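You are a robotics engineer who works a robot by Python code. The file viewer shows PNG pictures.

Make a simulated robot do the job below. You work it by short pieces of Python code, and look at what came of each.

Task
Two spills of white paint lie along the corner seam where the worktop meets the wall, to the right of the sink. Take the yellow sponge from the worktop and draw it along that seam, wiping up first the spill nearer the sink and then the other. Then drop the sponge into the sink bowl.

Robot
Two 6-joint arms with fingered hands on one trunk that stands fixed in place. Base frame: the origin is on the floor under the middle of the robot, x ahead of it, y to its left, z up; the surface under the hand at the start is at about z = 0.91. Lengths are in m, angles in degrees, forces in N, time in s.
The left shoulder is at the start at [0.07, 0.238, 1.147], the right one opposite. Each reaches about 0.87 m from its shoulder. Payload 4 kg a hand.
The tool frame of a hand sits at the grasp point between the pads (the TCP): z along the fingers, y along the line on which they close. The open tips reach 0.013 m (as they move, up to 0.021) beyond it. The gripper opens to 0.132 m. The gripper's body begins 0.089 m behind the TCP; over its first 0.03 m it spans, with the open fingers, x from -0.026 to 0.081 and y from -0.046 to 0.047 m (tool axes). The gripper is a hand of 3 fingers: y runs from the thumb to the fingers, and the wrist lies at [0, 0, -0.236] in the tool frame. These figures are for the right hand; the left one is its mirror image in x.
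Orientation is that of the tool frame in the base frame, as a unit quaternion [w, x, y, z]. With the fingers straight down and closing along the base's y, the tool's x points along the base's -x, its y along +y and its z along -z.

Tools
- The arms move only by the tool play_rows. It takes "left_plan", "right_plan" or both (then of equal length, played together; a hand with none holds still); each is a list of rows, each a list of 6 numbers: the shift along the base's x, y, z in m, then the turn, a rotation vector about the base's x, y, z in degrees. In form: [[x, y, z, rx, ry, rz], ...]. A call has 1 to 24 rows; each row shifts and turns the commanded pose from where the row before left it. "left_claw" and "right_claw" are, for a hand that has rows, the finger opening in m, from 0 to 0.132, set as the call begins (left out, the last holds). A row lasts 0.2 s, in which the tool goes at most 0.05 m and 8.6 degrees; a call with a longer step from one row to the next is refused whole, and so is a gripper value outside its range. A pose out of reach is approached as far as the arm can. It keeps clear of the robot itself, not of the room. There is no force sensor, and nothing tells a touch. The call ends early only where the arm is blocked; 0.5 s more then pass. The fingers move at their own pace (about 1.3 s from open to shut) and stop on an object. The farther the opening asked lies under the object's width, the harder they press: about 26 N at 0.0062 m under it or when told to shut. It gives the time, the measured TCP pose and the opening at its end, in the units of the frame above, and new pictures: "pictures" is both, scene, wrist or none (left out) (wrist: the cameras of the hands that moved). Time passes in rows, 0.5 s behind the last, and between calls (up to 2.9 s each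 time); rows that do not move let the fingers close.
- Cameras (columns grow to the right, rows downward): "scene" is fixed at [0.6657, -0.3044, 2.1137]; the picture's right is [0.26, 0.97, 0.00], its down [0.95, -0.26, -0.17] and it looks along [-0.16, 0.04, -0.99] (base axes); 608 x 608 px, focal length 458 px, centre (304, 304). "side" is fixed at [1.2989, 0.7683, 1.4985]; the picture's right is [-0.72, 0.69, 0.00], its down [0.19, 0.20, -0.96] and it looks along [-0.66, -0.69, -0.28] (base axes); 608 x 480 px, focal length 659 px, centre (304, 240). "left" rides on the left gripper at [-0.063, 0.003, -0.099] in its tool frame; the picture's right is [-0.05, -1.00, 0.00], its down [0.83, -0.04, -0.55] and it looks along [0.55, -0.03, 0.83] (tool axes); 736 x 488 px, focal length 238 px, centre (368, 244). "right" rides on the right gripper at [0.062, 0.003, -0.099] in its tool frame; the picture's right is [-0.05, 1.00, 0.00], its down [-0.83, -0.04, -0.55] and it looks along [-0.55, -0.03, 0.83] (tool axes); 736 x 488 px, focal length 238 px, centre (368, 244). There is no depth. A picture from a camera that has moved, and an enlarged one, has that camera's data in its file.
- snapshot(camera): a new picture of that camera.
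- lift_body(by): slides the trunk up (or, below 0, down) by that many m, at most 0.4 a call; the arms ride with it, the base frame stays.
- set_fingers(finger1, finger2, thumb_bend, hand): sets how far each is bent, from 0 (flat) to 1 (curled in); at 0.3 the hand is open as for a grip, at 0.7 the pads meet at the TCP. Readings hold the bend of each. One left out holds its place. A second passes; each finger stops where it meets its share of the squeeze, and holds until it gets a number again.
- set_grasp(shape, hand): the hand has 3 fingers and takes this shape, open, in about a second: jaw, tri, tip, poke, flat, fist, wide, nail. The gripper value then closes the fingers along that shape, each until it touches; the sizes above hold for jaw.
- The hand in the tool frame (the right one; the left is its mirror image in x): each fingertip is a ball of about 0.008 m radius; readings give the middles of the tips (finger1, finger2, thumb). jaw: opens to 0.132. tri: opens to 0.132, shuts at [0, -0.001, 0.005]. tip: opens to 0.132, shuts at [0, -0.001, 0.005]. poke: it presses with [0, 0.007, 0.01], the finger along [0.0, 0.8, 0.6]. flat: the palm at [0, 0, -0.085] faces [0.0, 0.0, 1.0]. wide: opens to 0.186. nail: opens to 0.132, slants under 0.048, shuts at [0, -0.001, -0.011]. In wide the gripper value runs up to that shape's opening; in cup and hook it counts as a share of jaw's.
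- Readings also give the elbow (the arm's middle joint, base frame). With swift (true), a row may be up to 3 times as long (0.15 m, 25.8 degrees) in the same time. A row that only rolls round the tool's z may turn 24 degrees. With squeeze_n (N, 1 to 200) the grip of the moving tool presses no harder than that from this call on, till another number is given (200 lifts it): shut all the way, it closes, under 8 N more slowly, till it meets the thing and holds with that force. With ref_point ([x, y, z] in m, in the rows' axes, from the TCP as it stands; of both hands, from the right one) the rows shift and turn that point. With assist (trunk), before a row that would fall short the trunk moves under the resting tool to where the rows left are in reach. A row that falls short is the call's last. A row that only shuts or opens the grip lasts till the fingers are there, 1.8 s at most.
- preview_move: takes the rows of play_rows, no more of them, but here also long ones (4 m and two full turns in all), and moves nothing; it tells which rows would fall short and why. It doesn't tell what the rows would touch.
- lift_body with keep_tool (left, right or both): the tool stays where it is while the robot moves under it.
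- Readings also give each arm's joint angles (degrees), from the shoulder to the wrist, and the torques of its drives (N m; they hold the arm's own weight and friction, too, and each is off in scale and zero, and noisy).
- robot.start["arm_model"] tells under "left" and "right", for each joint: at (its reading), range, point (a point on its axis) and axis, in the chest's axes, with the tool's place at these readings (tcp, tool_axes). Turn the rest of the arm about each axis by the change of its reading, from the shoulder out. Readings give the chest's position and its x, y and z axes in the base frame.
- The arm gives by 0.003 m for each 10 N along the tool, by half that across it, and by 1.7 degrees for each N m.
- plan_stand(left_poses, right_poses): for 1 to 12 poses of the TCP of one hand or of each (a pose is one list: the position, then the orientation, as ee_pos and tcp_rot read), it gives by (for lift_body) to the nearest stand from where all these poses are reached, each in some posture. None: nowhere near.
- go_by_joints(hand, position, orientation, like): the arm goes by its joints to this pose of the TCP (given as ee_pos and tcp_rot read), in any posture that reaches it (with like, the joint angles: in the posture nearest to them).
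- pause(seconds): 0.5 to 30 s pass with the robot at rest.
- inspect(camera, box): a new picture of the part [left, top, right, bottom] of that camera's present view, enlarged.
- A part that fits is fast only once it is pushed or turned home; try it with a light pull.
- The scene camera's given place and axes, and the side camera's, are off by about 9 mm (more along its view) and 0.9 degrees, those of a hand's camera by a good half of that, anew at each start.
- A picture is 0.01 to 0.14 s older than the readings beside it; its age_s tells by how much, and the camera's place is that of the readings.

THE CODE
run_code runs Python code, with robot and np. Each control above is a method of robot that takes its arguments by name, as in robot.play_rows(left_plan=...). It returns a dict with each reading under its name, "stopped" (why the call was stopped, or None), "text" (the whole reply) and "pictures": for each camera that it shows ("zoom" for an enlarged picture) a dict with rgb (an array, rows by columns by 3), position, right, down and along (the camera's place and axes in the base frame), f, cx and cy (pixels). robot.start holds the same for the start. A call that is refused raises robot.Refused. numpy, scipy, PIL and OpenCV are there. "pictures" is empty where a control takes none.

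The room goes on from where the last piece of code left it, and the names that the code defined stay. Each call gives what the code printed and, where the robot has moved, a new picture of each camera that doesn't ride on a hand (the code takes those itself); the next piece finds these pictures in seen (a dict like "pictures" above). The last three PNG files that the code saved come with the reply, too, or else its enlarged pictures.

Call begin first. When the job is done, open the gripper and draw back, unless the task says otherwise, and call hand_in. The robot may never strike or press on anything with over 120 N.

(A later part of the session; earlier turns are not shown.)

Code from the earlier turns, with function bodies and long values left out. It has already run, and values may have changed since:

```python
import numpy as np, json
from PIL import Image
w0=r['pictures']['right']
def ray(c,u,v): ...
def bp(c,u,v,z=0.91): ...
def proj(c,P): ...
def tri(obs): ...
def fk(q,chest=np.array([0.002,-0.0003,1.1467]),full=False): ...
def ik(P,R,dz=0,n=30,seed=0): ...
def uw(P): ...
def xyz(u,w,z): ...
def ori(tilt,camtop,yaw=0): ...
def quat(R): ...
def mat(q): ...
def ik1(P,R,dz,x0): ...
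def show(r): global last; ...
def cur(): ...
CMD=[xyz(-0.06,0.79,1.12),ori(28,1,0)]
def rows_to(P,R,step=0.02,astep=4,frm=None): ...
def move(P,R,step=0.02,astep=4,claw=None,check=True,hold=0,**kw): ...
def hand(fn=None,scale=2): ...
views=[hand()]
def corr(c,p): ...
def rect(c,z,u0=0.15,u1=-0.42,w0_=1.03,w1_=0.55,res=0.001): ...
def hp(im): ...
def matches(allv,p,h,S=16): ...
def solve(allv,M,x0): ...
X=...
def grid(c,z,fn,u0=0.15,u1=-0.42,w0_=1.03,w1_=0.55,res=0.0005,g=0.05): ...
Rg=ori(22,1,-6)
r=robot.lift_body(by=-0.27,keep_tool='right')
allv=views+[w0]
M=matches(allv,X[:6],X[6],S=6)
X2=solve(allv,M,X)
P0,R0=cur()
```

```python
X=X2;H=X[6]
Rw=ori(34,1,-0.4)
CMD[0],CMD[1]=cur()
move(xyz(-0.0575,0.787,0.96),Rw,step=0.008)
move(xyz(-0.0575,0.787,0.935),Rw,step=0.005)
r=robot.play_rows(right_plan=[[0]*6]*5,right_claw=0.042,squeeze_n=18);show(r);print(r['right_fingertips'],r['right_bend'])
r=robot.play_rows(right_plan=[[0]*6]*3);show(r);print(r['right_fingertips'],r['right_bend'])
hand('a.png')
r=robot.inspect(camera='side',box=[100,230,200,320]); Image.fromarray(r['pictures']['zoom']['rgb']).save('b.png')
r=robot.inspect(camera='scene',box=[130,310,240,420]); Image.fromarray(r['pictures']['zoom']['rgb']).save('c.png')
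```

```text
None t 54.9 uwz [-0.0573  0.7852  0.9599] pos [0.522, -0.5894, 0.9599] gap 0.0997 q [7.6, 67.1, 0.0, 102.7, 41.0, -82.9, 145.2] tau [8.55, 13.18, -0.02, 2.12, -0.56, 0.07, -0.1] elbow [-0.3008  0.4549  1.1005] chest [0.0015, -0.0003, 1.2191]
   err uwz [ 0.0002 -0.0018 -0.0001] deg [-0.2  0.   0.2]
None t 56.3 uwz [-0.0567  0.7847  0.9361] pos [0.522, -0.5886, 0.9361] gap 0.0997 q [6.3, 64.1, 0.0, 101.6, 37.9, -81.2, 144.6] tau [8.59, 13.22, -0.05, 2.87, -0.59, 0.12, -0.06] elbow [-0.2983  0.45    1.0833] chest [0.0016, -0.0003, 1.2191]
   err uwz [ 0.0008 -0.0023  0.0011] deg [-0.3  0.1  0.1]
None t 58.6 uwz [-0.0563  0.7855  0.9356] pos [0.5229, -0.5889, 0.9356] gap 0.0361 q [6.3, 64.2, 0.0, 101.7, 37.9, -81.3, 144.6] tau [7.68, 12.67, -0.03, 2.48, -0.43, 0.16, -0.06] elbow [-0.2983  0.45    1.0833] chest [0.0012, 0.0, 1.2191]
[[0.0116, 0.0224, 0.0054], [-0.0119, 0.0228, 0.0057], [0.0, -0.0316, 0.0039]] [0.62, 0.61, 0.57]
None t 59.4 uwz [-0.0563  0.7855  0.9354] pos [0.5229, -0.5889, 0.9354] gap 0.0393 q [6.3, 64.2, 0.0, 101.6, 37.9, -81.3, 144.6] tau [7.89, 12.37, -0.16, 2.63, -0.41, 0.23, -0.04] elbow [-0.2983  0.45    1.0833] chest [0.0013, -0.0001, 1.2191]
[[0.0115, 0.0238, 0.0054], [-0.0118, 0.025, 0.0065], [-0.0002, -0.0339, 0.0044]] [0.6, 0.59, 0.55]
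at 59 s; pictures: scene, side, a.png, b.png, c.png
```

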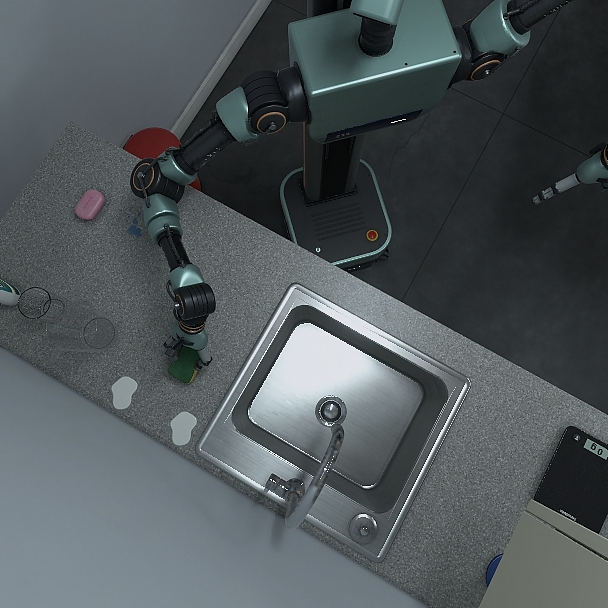

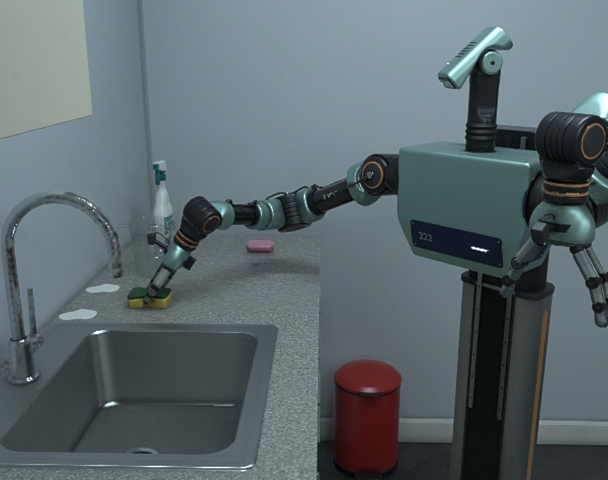

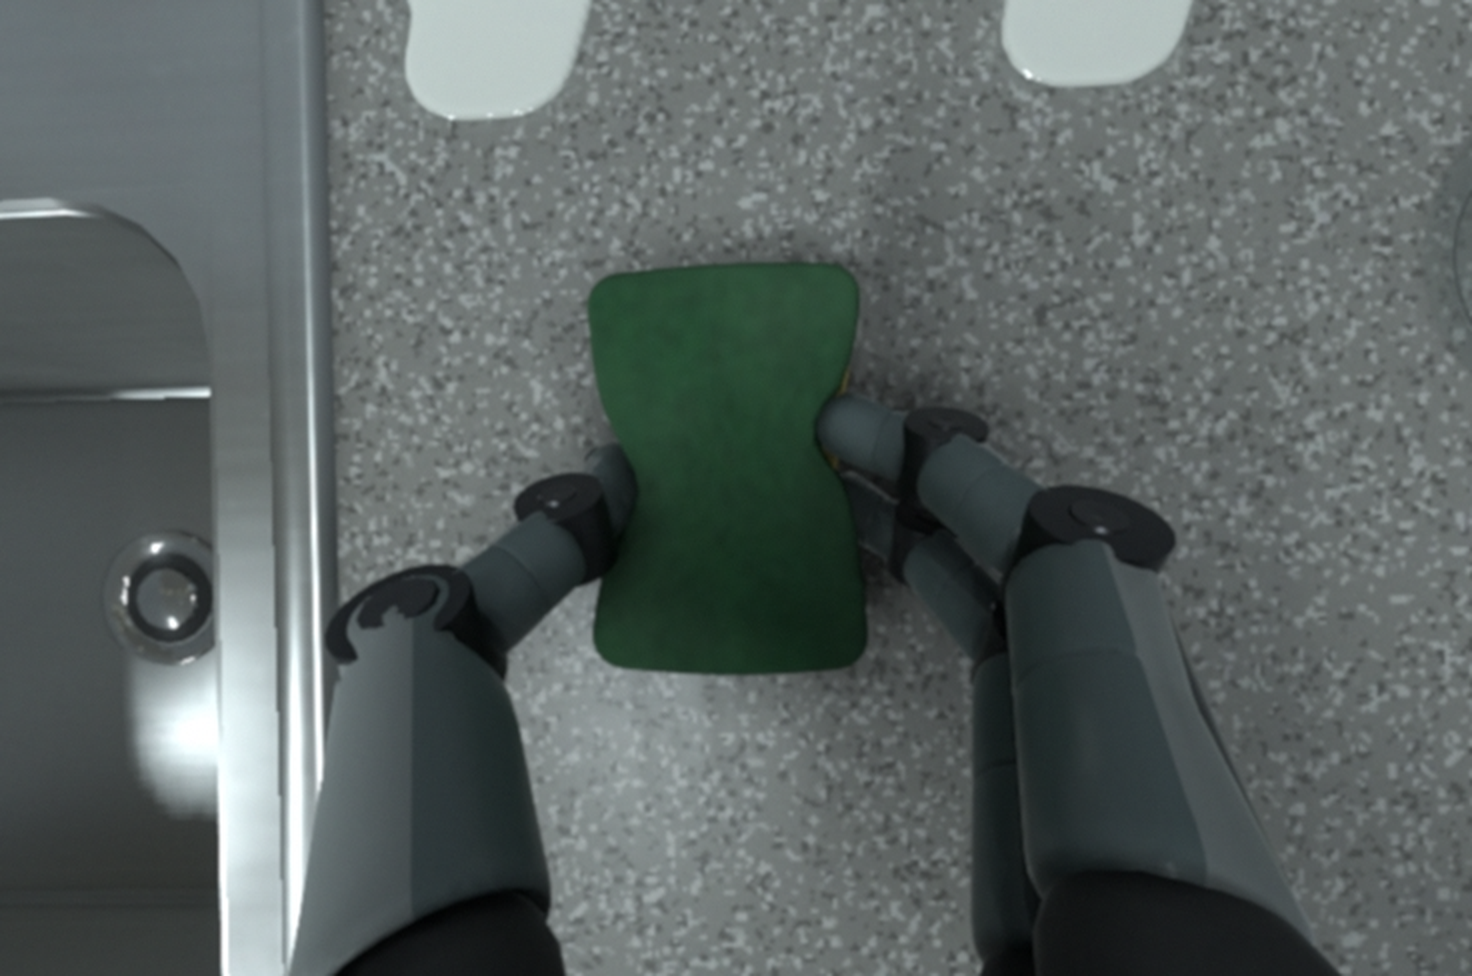

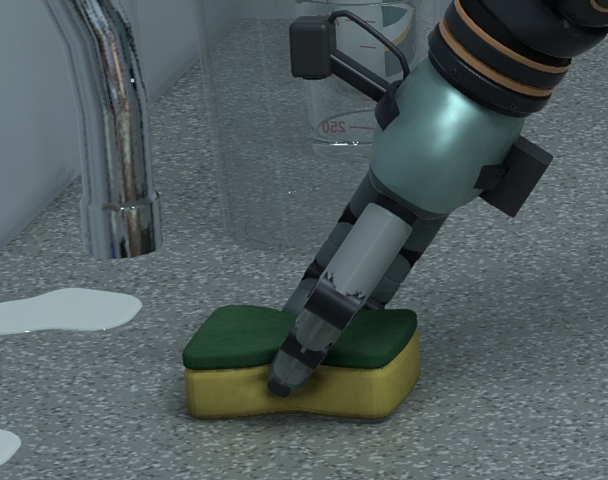

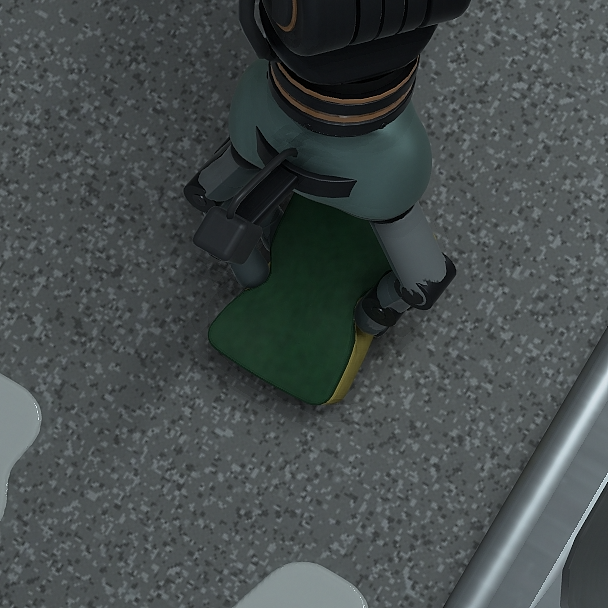

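```python
move(xyz(-0.05,0.795,0.962),Rw,step=0.007)
move(xyz(0.028,0.925,0.958),Rw,step=0.015)
print(last['right_fingertips'])
c=hand('a.png')
grid(corr(c,X),cur()[0][2]+0.0056,'c.png',u0=0.12,u1=-0.06,w0_=1.02,w1_=0.86,res=0.0003,g=0.02)
r=robot.inspect(camera='side',box=[20,250,130,340]); Image.fromarray(r['pictures']['zoom']['rgb']).save('b.png')
```

```text
None t 60.9 uwz [-0.0499  0.7951  0.9623] pos [0.5342, -0.591, 0.9623] gap 0.0392 q [12.8, 61.7, 0.0, 100.1, 37.1, -86.2, 140.5] tau [9.11, 12.87, -0.09, 2.88, -0.51, 0.12, -0.09] elbow [-0.2786  0.4594  1.0793] chest [0.0017, -0.0002, 1.2191]
   err uwz [0.0001 0.0001 0.0003] deg [-0.3  0.1  0.1]
None t 63.5 uwz [0.029  0.9236 0.9589] pos [0.6813, -0.6243, 0.9589] gap 0.0392 q [52.2, 33.4, 0.0, 53.5, 7.3, -77.9, 113.2] tau [15.25, 7.27, 0.03, 5.93, -0.27, 0.27, -0.03] elbow [-0.0845  0.5051  1.0817] chest [0.0036, -0.0006, 1.2187]
   err uwz [ 0.001  -0.0014  0.0009] deg [-0.2  0.   0.2]
[[0.0115, 0.0238, 0.0054], [-0.0118, 0.025, 0.0065], [-0.0002, -0.0339, 0.0044]]
at 63 s; pictures: scene, side, a.png, c.png, b.png
```

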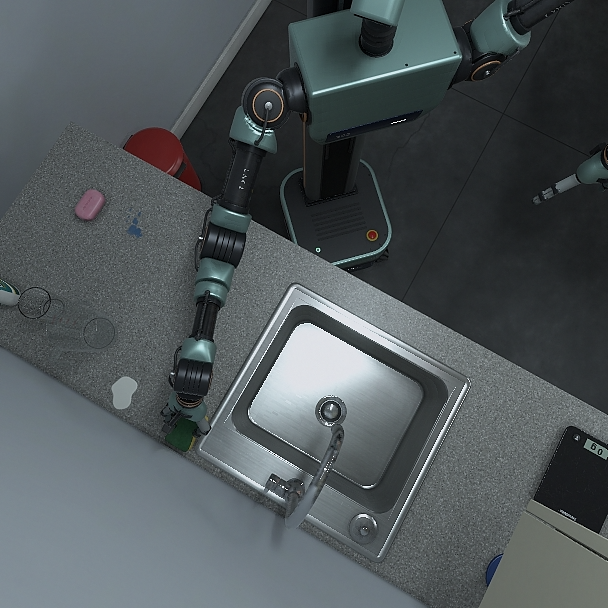

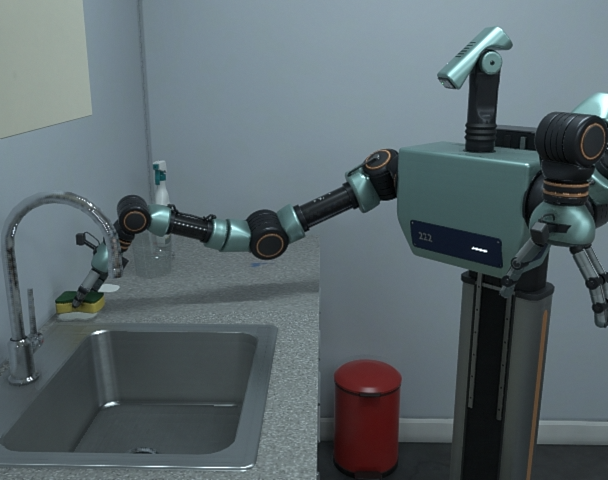

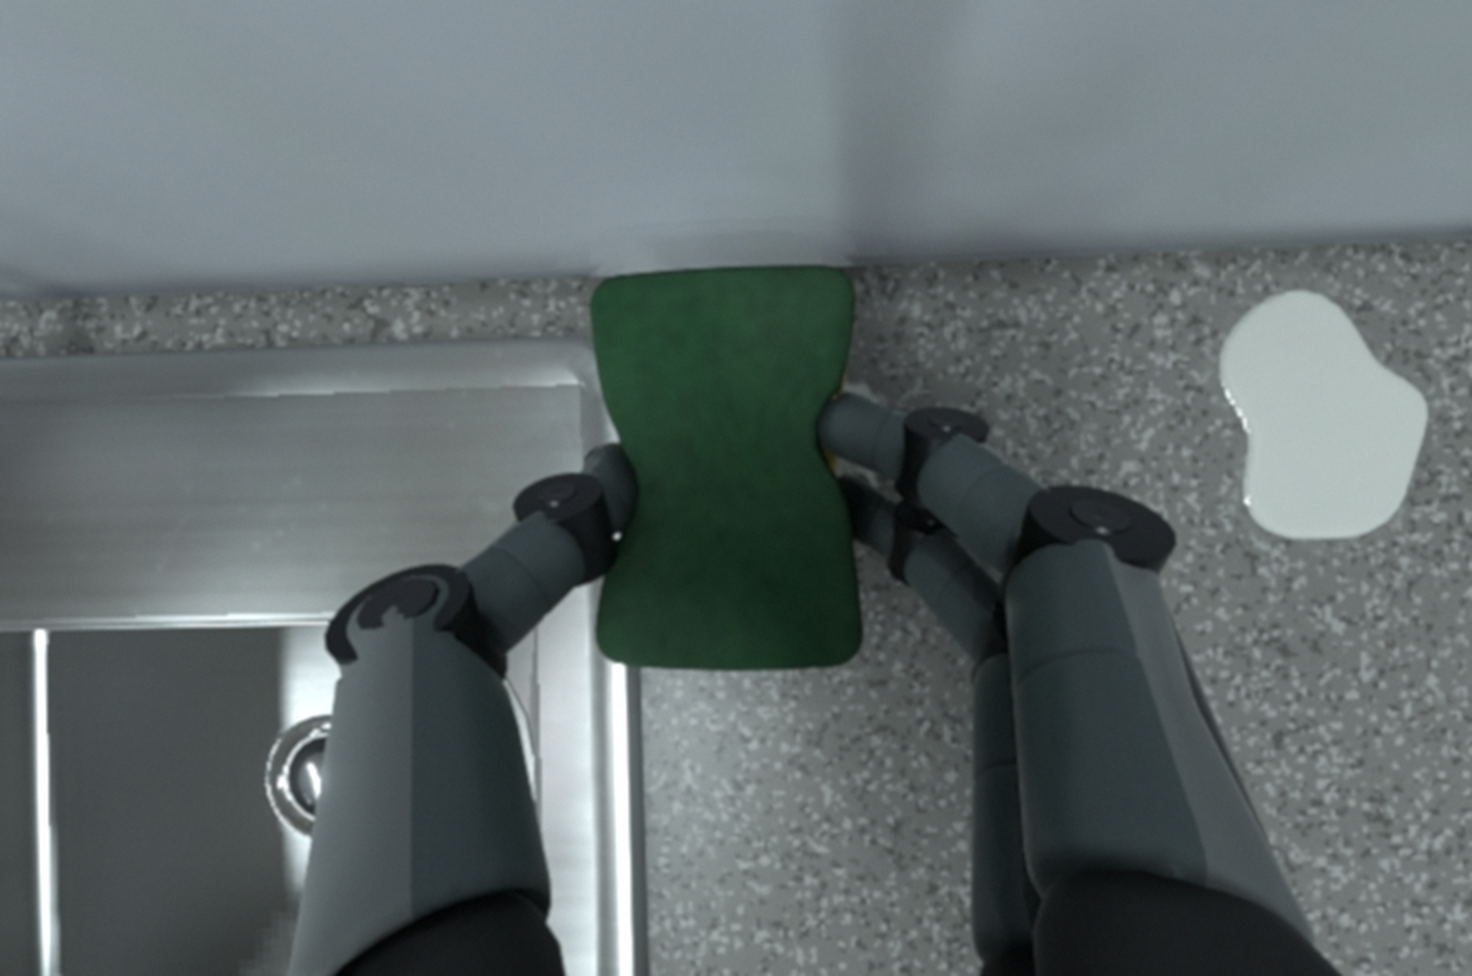

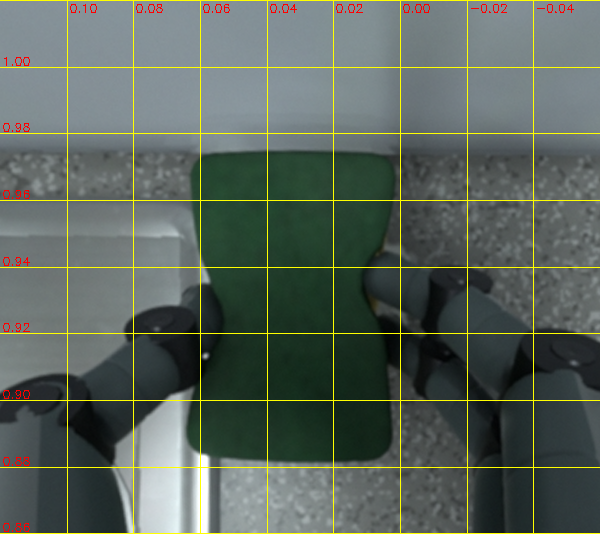

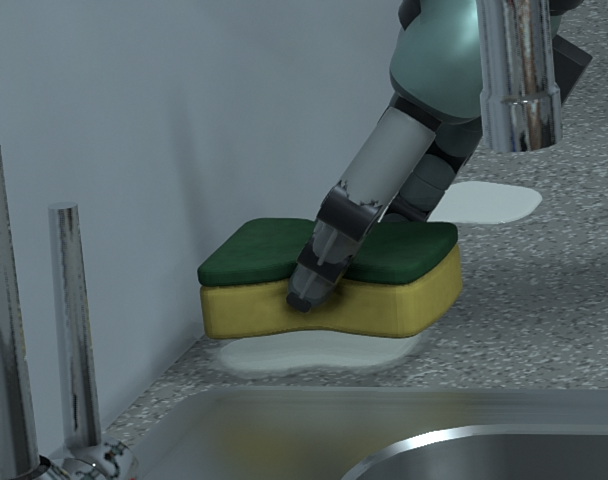

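```python
def wl(u): return 0.9455+0.0075*(u-0.02)
move(xyz(0.028,wl(0.028)-0.001,0.945),Rw,step=0.005)
move(xyz(0.028,wl(0.028),0.9320),Rw,step=0.003)
print(last['right_fingertips'])
c=hand('a.png')
r=robot.inspect(camera='side',box=[20,250,130,340]); Image.fromarray(r['pictures']['zoom']['rgb']).save('b.png')
r=robot.inspect(camera='scene',box=[125,380,235,490]); Image.fromarray(r['pictures']['zoom']['rgb']).save('c.png')
```

```text
None t 64.9 uwz [0.029  0.9439 0.9454] pos [0.6958, -0.6385, 0.9454] gap 0.0392 q [57.8, 32.2, 0.0, 41.6, 4.9, -70.9, 111.1] tau [15.71, 5.81, 0.08, 6.32, -0.27, 0.28, -0.03] elbow [-0.0742  0.508   1.1008] chest [0.0035, -0.0008, 1.2187]
   err uwz [ 0.001  -0.0006  0.0004] deg [-0.2  0.   0.2]
None t 66.5 uwz [0.0276 0.9458 0.9345] pos [0.6962, -0.6408, 0.9345] gap 0.0398 q [57.8, 31.9, 0.0, 39.5, 4.6, -68.7, 111.2] tau [14.52, 5.16, -0.26, 4.64, -0.06, 0.07, -0.09] elbow [-0.0697  0.5094  1.1023] chest [0.0025, 0.0002, 1.2182]
   err uwz [-0.0004  0.0002  0.0025] deg [-0.2  0.   0.2]
[[0.0115, 0.0238, 0.0054], [-0.012, 0.0261, 0.006], [-0.0002, -0.0339, 0.0044]]
at 67 s; pictures: scene, side, a.png, b.png, c.png
```

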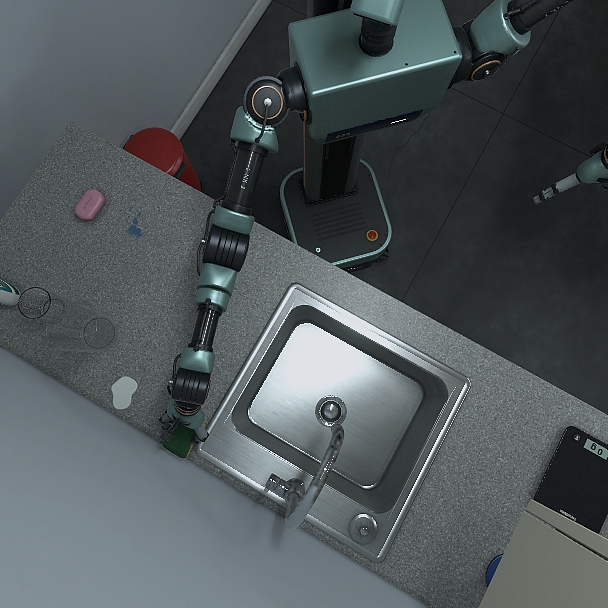

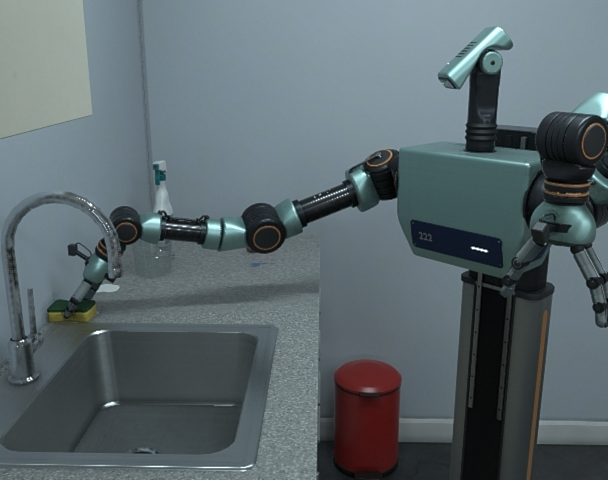

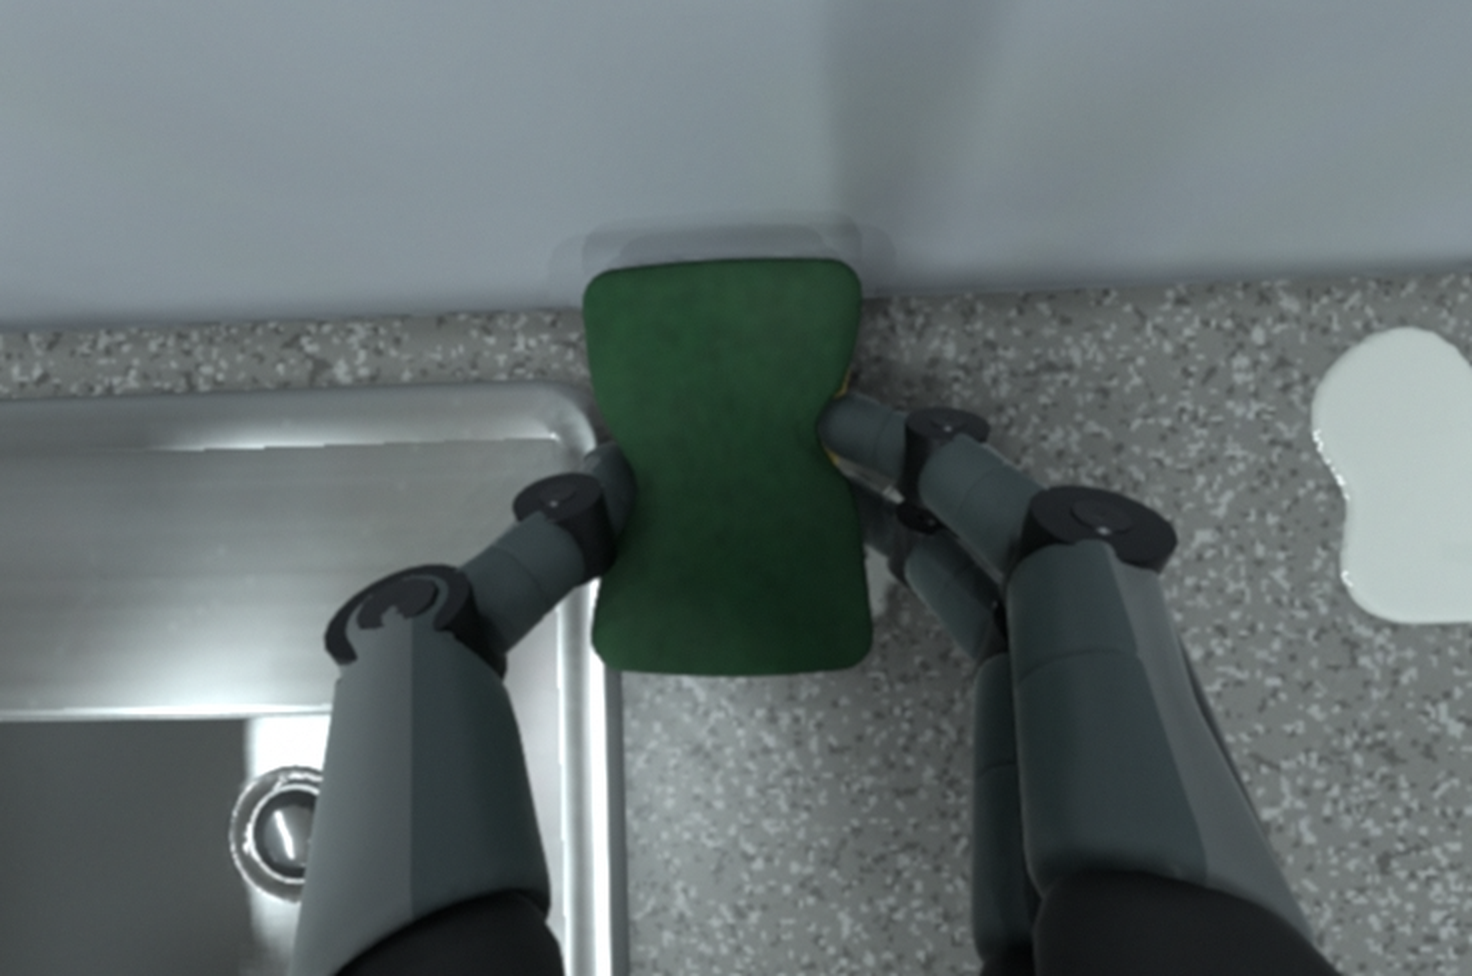

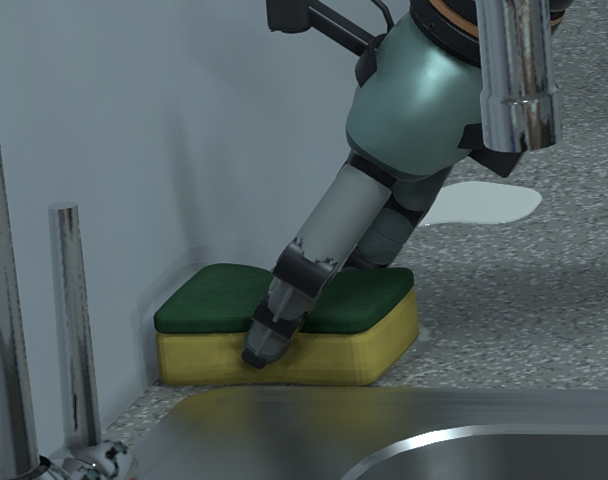

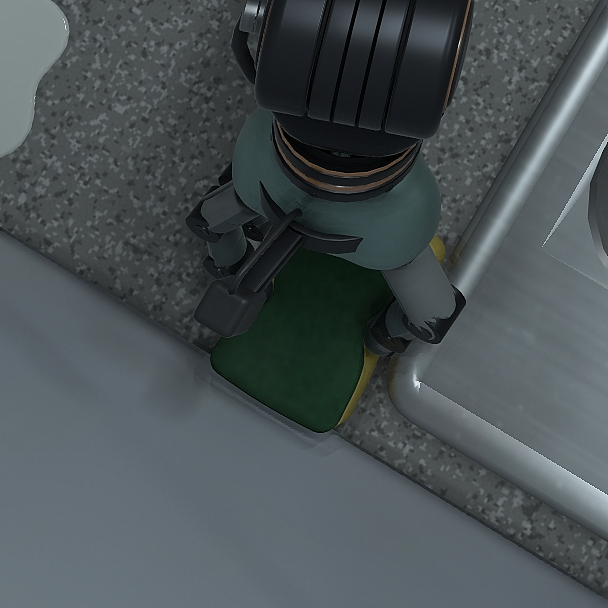

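```python
move(xyz(-0.068,wl(-0.068),0.9312),Rw,step=0.006)
print(last['right_fingertips'])
c=hand('a.png')
r=robot.inspect(camera='side',box=[30,250,140,340]); Image.fromarray(r['pictures']['zoom']['rgb']).save('b.png')
r=robot.inspect(camera='scene',box=[105,360,215,470]); Image.fromarray(r['pictures']['zoom']['rgb']).save('c.png')
```

```text
None t 71.1 uwz [-0.0672  0.9422  0.9326] pos [0.6274, -0.7061, 0.9326] gap 0.0401 q [46.3, 43.6, 0.0, 50.3, 19.1, -71.0, 108.1] tau [11.96, 9.6, -0.01, 3.71, -0.64, -0.13, -0.12] elbow [-0.1486  0.5012  1.0803] chest [0.0024, 0.0002, 1.2182]
   err uwz [ 0.0008 -0.0027  0.0014] deg [-0.1 -0.2  0.2]
[[0.012, 0.0245, 0.0051], [-0.0121, 0.0249, 0.0059], [-0.0004, -0.035, 0.0052]]
at 71 s; pictures: scene, side, a.png, b.png, c.png
```

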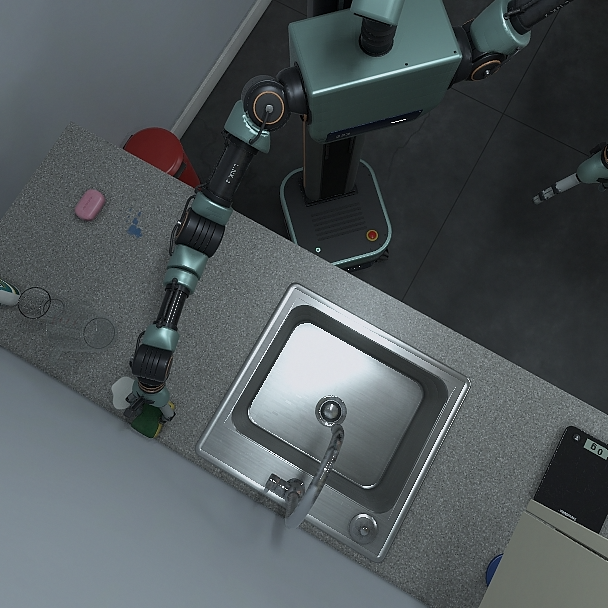

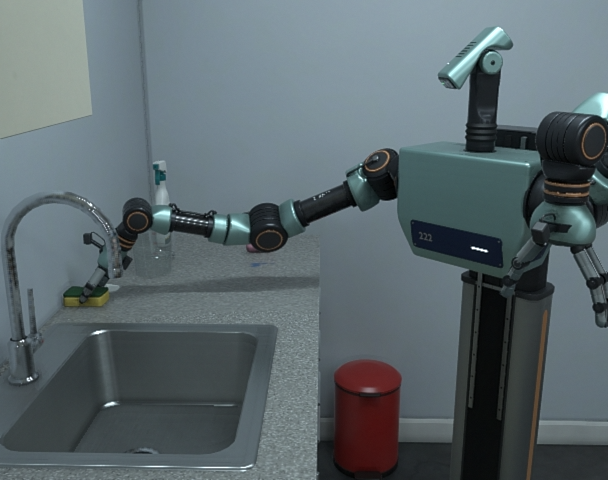

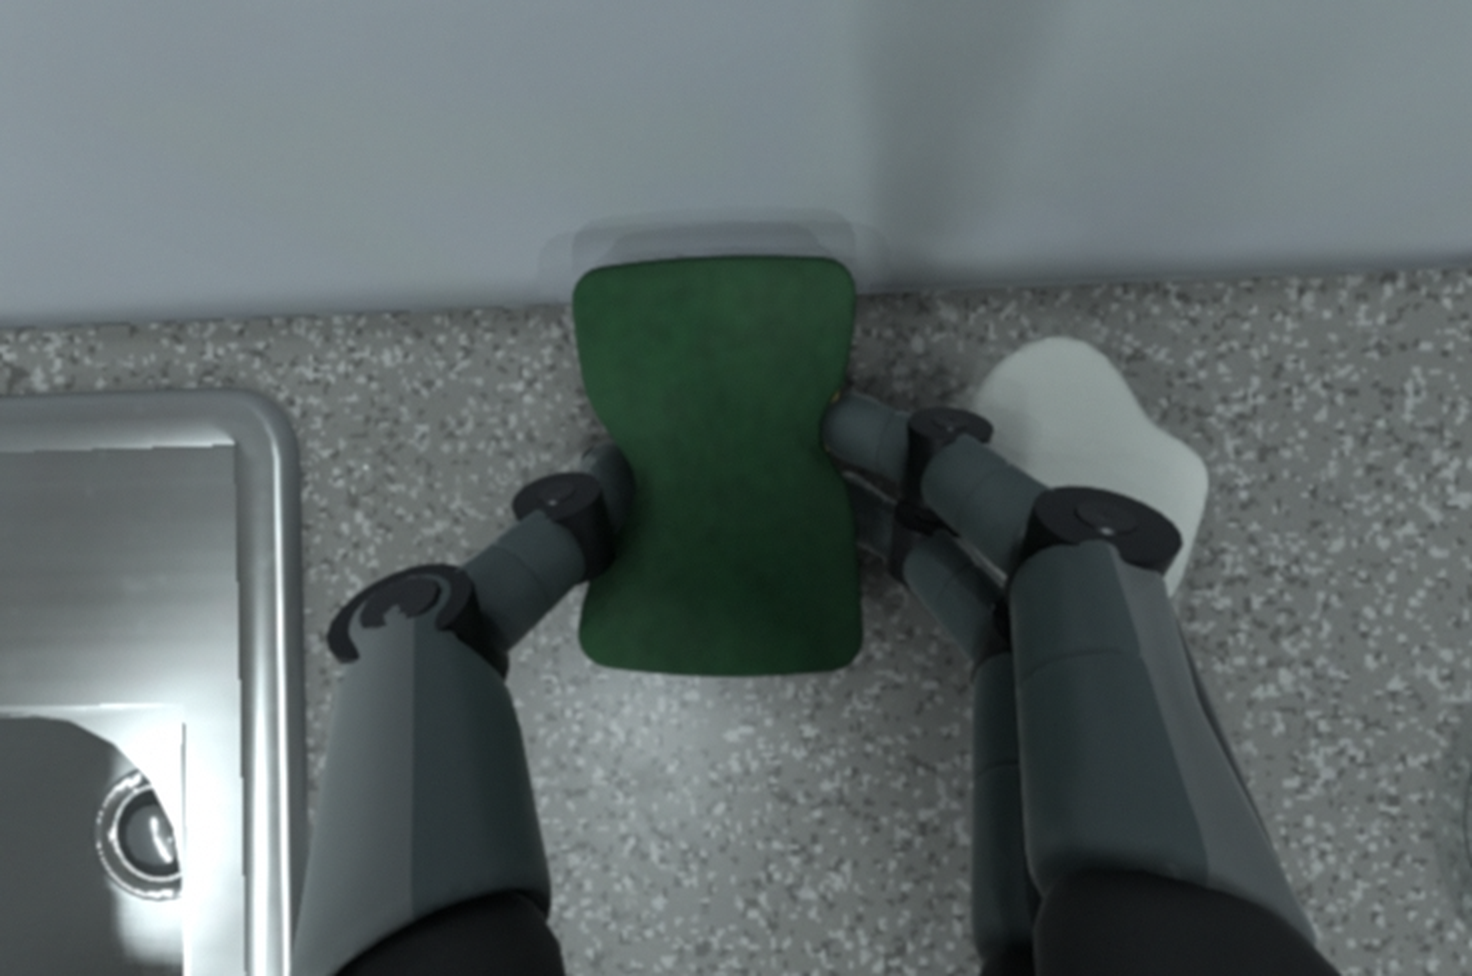

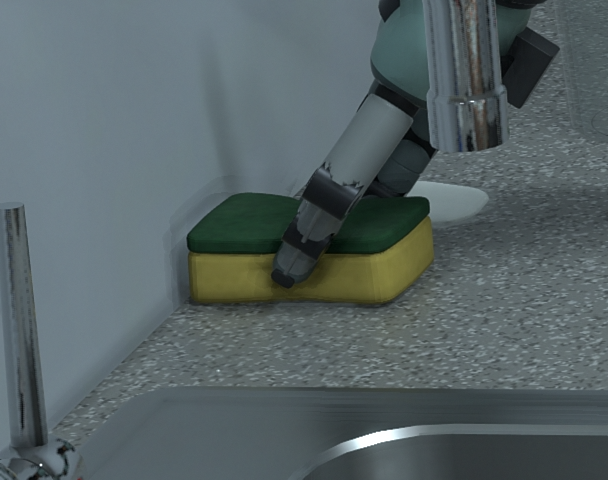

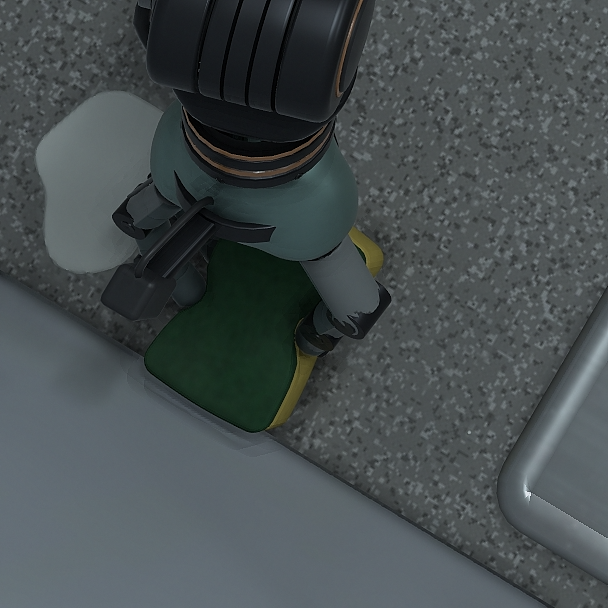

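```python
r=robot.inspect(camera='right',box=[140,150,290,300]); Image.fromarray(r['pictures']['zoom']['rgb']).save('a.png')
r=robot.inspect(camera='scene',box=[155,400,210,455]); Image.fromarray(r['pictures']['zoom']['rgb']).save('b.png')
print(uw(bp(corr(c,X),365/2,466/2,H)))
r=robot.inspect(camera='side',box=[45,290,115,335]); Image.fromarray(r['pictures']['zoom']['rgb']).save('c.png')
```

```text
[0.0464 0.9538 0.9109]
at 71 s; pictures: a.png, b.png, c.png
```

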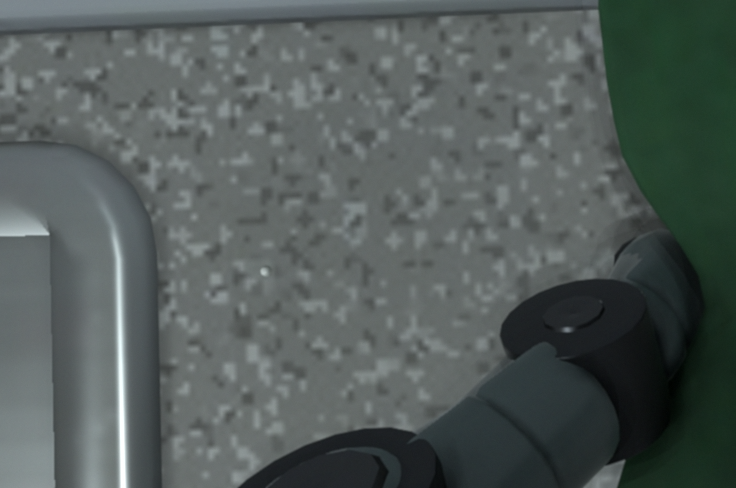

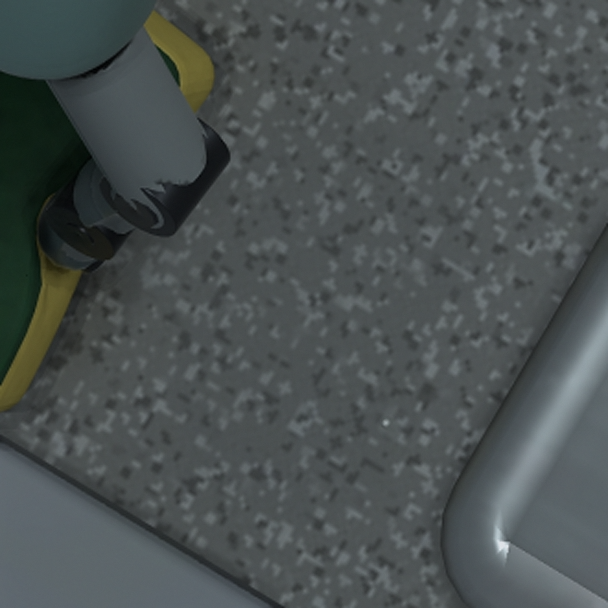

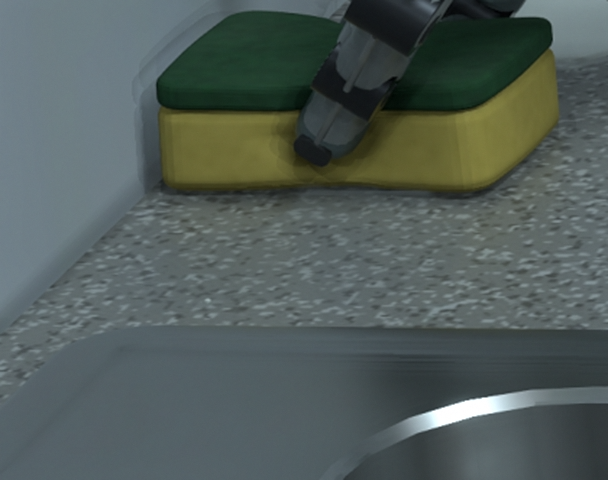

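```python
move(xyz(0.030,wl(0.03),0.9312),Rw,step=0.006)
move(xyz(-0.066,wl(-0.066)+0.001,0.9312),Rw,step=0.006)
print(last['right_fingertips'])
r=robot.inspect(camera='right',box=[140,150,290,300]); Image.fromarray(r['pictures']['zoom']['rgb']).save('a.png')
r=robot.inspect(camera='scene',box=[155,400,210,455]); Image.fromarray(r['pictures']['zoom']['rgb']).save('b.png')
c=hand('c.png')
```

```text
None t 74.9 uwz [0.0277 0.9428 0.9332] pos [0.6941, -0.6387, 0.9332] gap 0.0397 q [57.7, 31.9, 0.0, 39.5, 4.5, -68.6, 111.2] tau [14.08, 3.32, -0.18, 5.07, 0.2, 0.0, 0.0] elbow [-0.0704  0.5099  1.0995] chest [0.0024, 0.0002, 1.2181]
   err uwz [-0.0023 -0.0027  0.002 ] deg [-0.4  0.1  0.1]
None t 78.7 uwz [-0.0647  0.9447  0.9331] pos [0.6309, -0.7061, 0.9331] gap 0.0401 q [47.5, 43.1, 0.0, 49.0, 18.2, -70.6, 107.6] tau [11.46, 9.82, -0.06, 4.49, -0.43, -0.13, -0.05] elbow [-0.1444  0.5073  1.0852] chest [0.0026, 0.0002, 1.2181]
   err uwz [ 0.0013 -0.0012  0.0019] deg [-0.2 -0.1  0.1]
[[0.012, 0.0245, 0.0051], [-0.012, 0.0253, 0.0058], [0.0, -0.0342, 0.0045]]
at 79 s; pictures: scene, side, a.png, b.png, c.png
```

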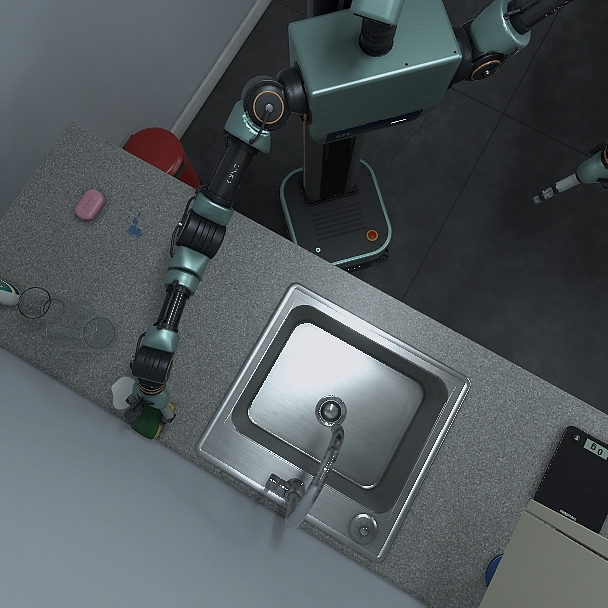

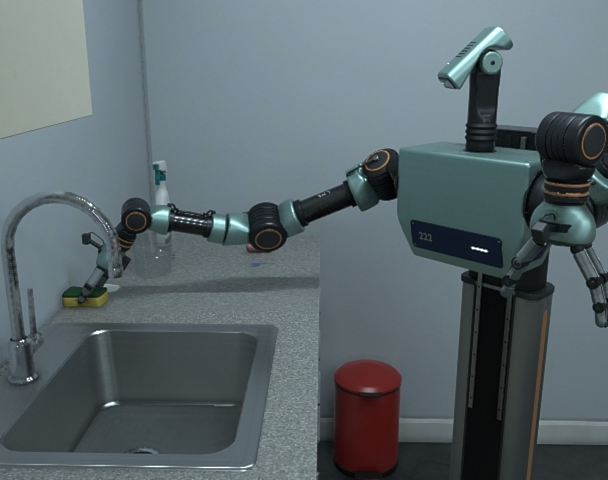

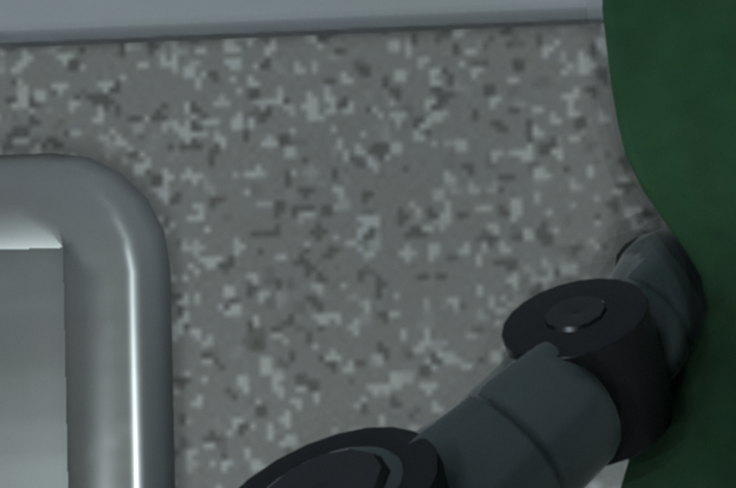

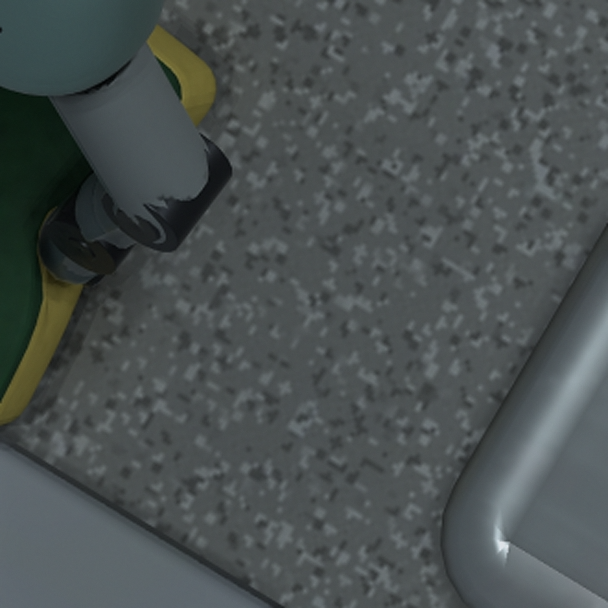

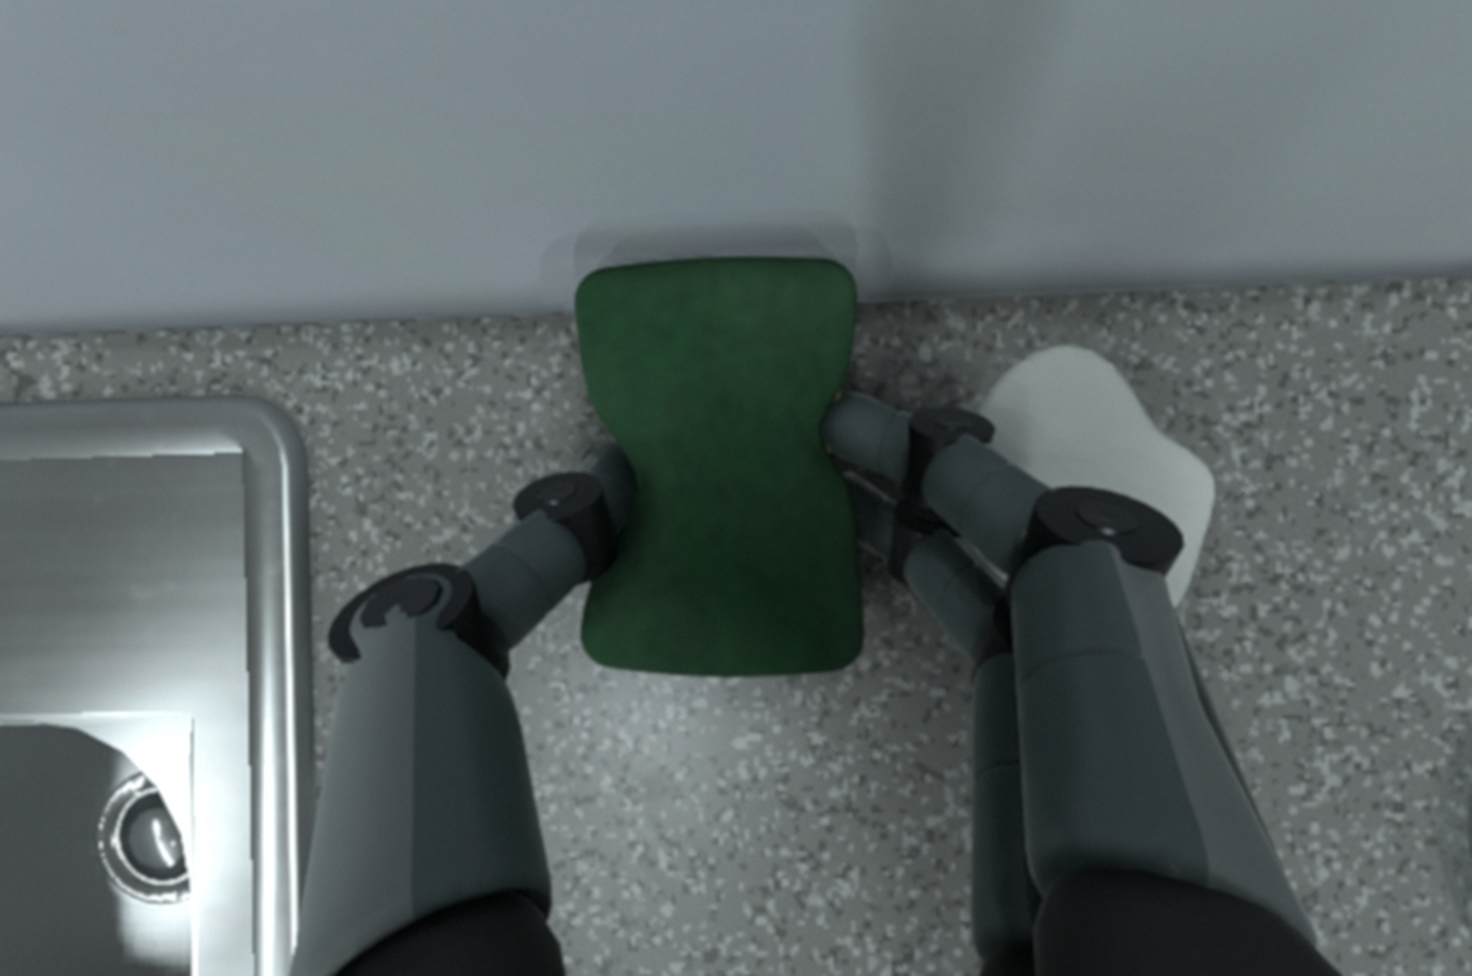

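```python
move(xyz(-0.160,wl(-0.160),0.9312),Rw,step=0.006)
print(last['right_fingertips'])
c=hand('a.png')
r=robot.inspect(camera='side',box=[70,190,200,310]); Image.fromarray(r['pictures']['zoom']['rgb']).save('b.png')
r=robot.inspect(camera='scene',box=[40,290,180,430]); Image.fromarray(np.clip(r['pictures']['zoom']['rgb']*1.7,0,255).astype(np.uint8)).save('c.png')
```

```text
None t 82.2 uwz [-0.159   0.9425  0.9328] pos [0.5635, -0.772, 0.9328] gap 0.0401 q [38.2, 54.5, 0.0, 51.1, 32.8, -67.8, 103.9] tau [9.38, 13.01, -0.1, 3.77, -0.43, -0.01, -0.08] elbow [-0.2134  0.4981  1.0914] chest [0.0022, -0.0001, 1.2181]
   err uwz [ 0.001  -0.0017  0.0016] deg [-0.1 -0.1  0.2]
[[0.012, 0.0245, 0.0051], [-0.012, 0.0253, 0.0058], [0.0, -0.0342, 0.0045]]
at 83 s; pictures: scene, side, a.png, b.png, c.png
```

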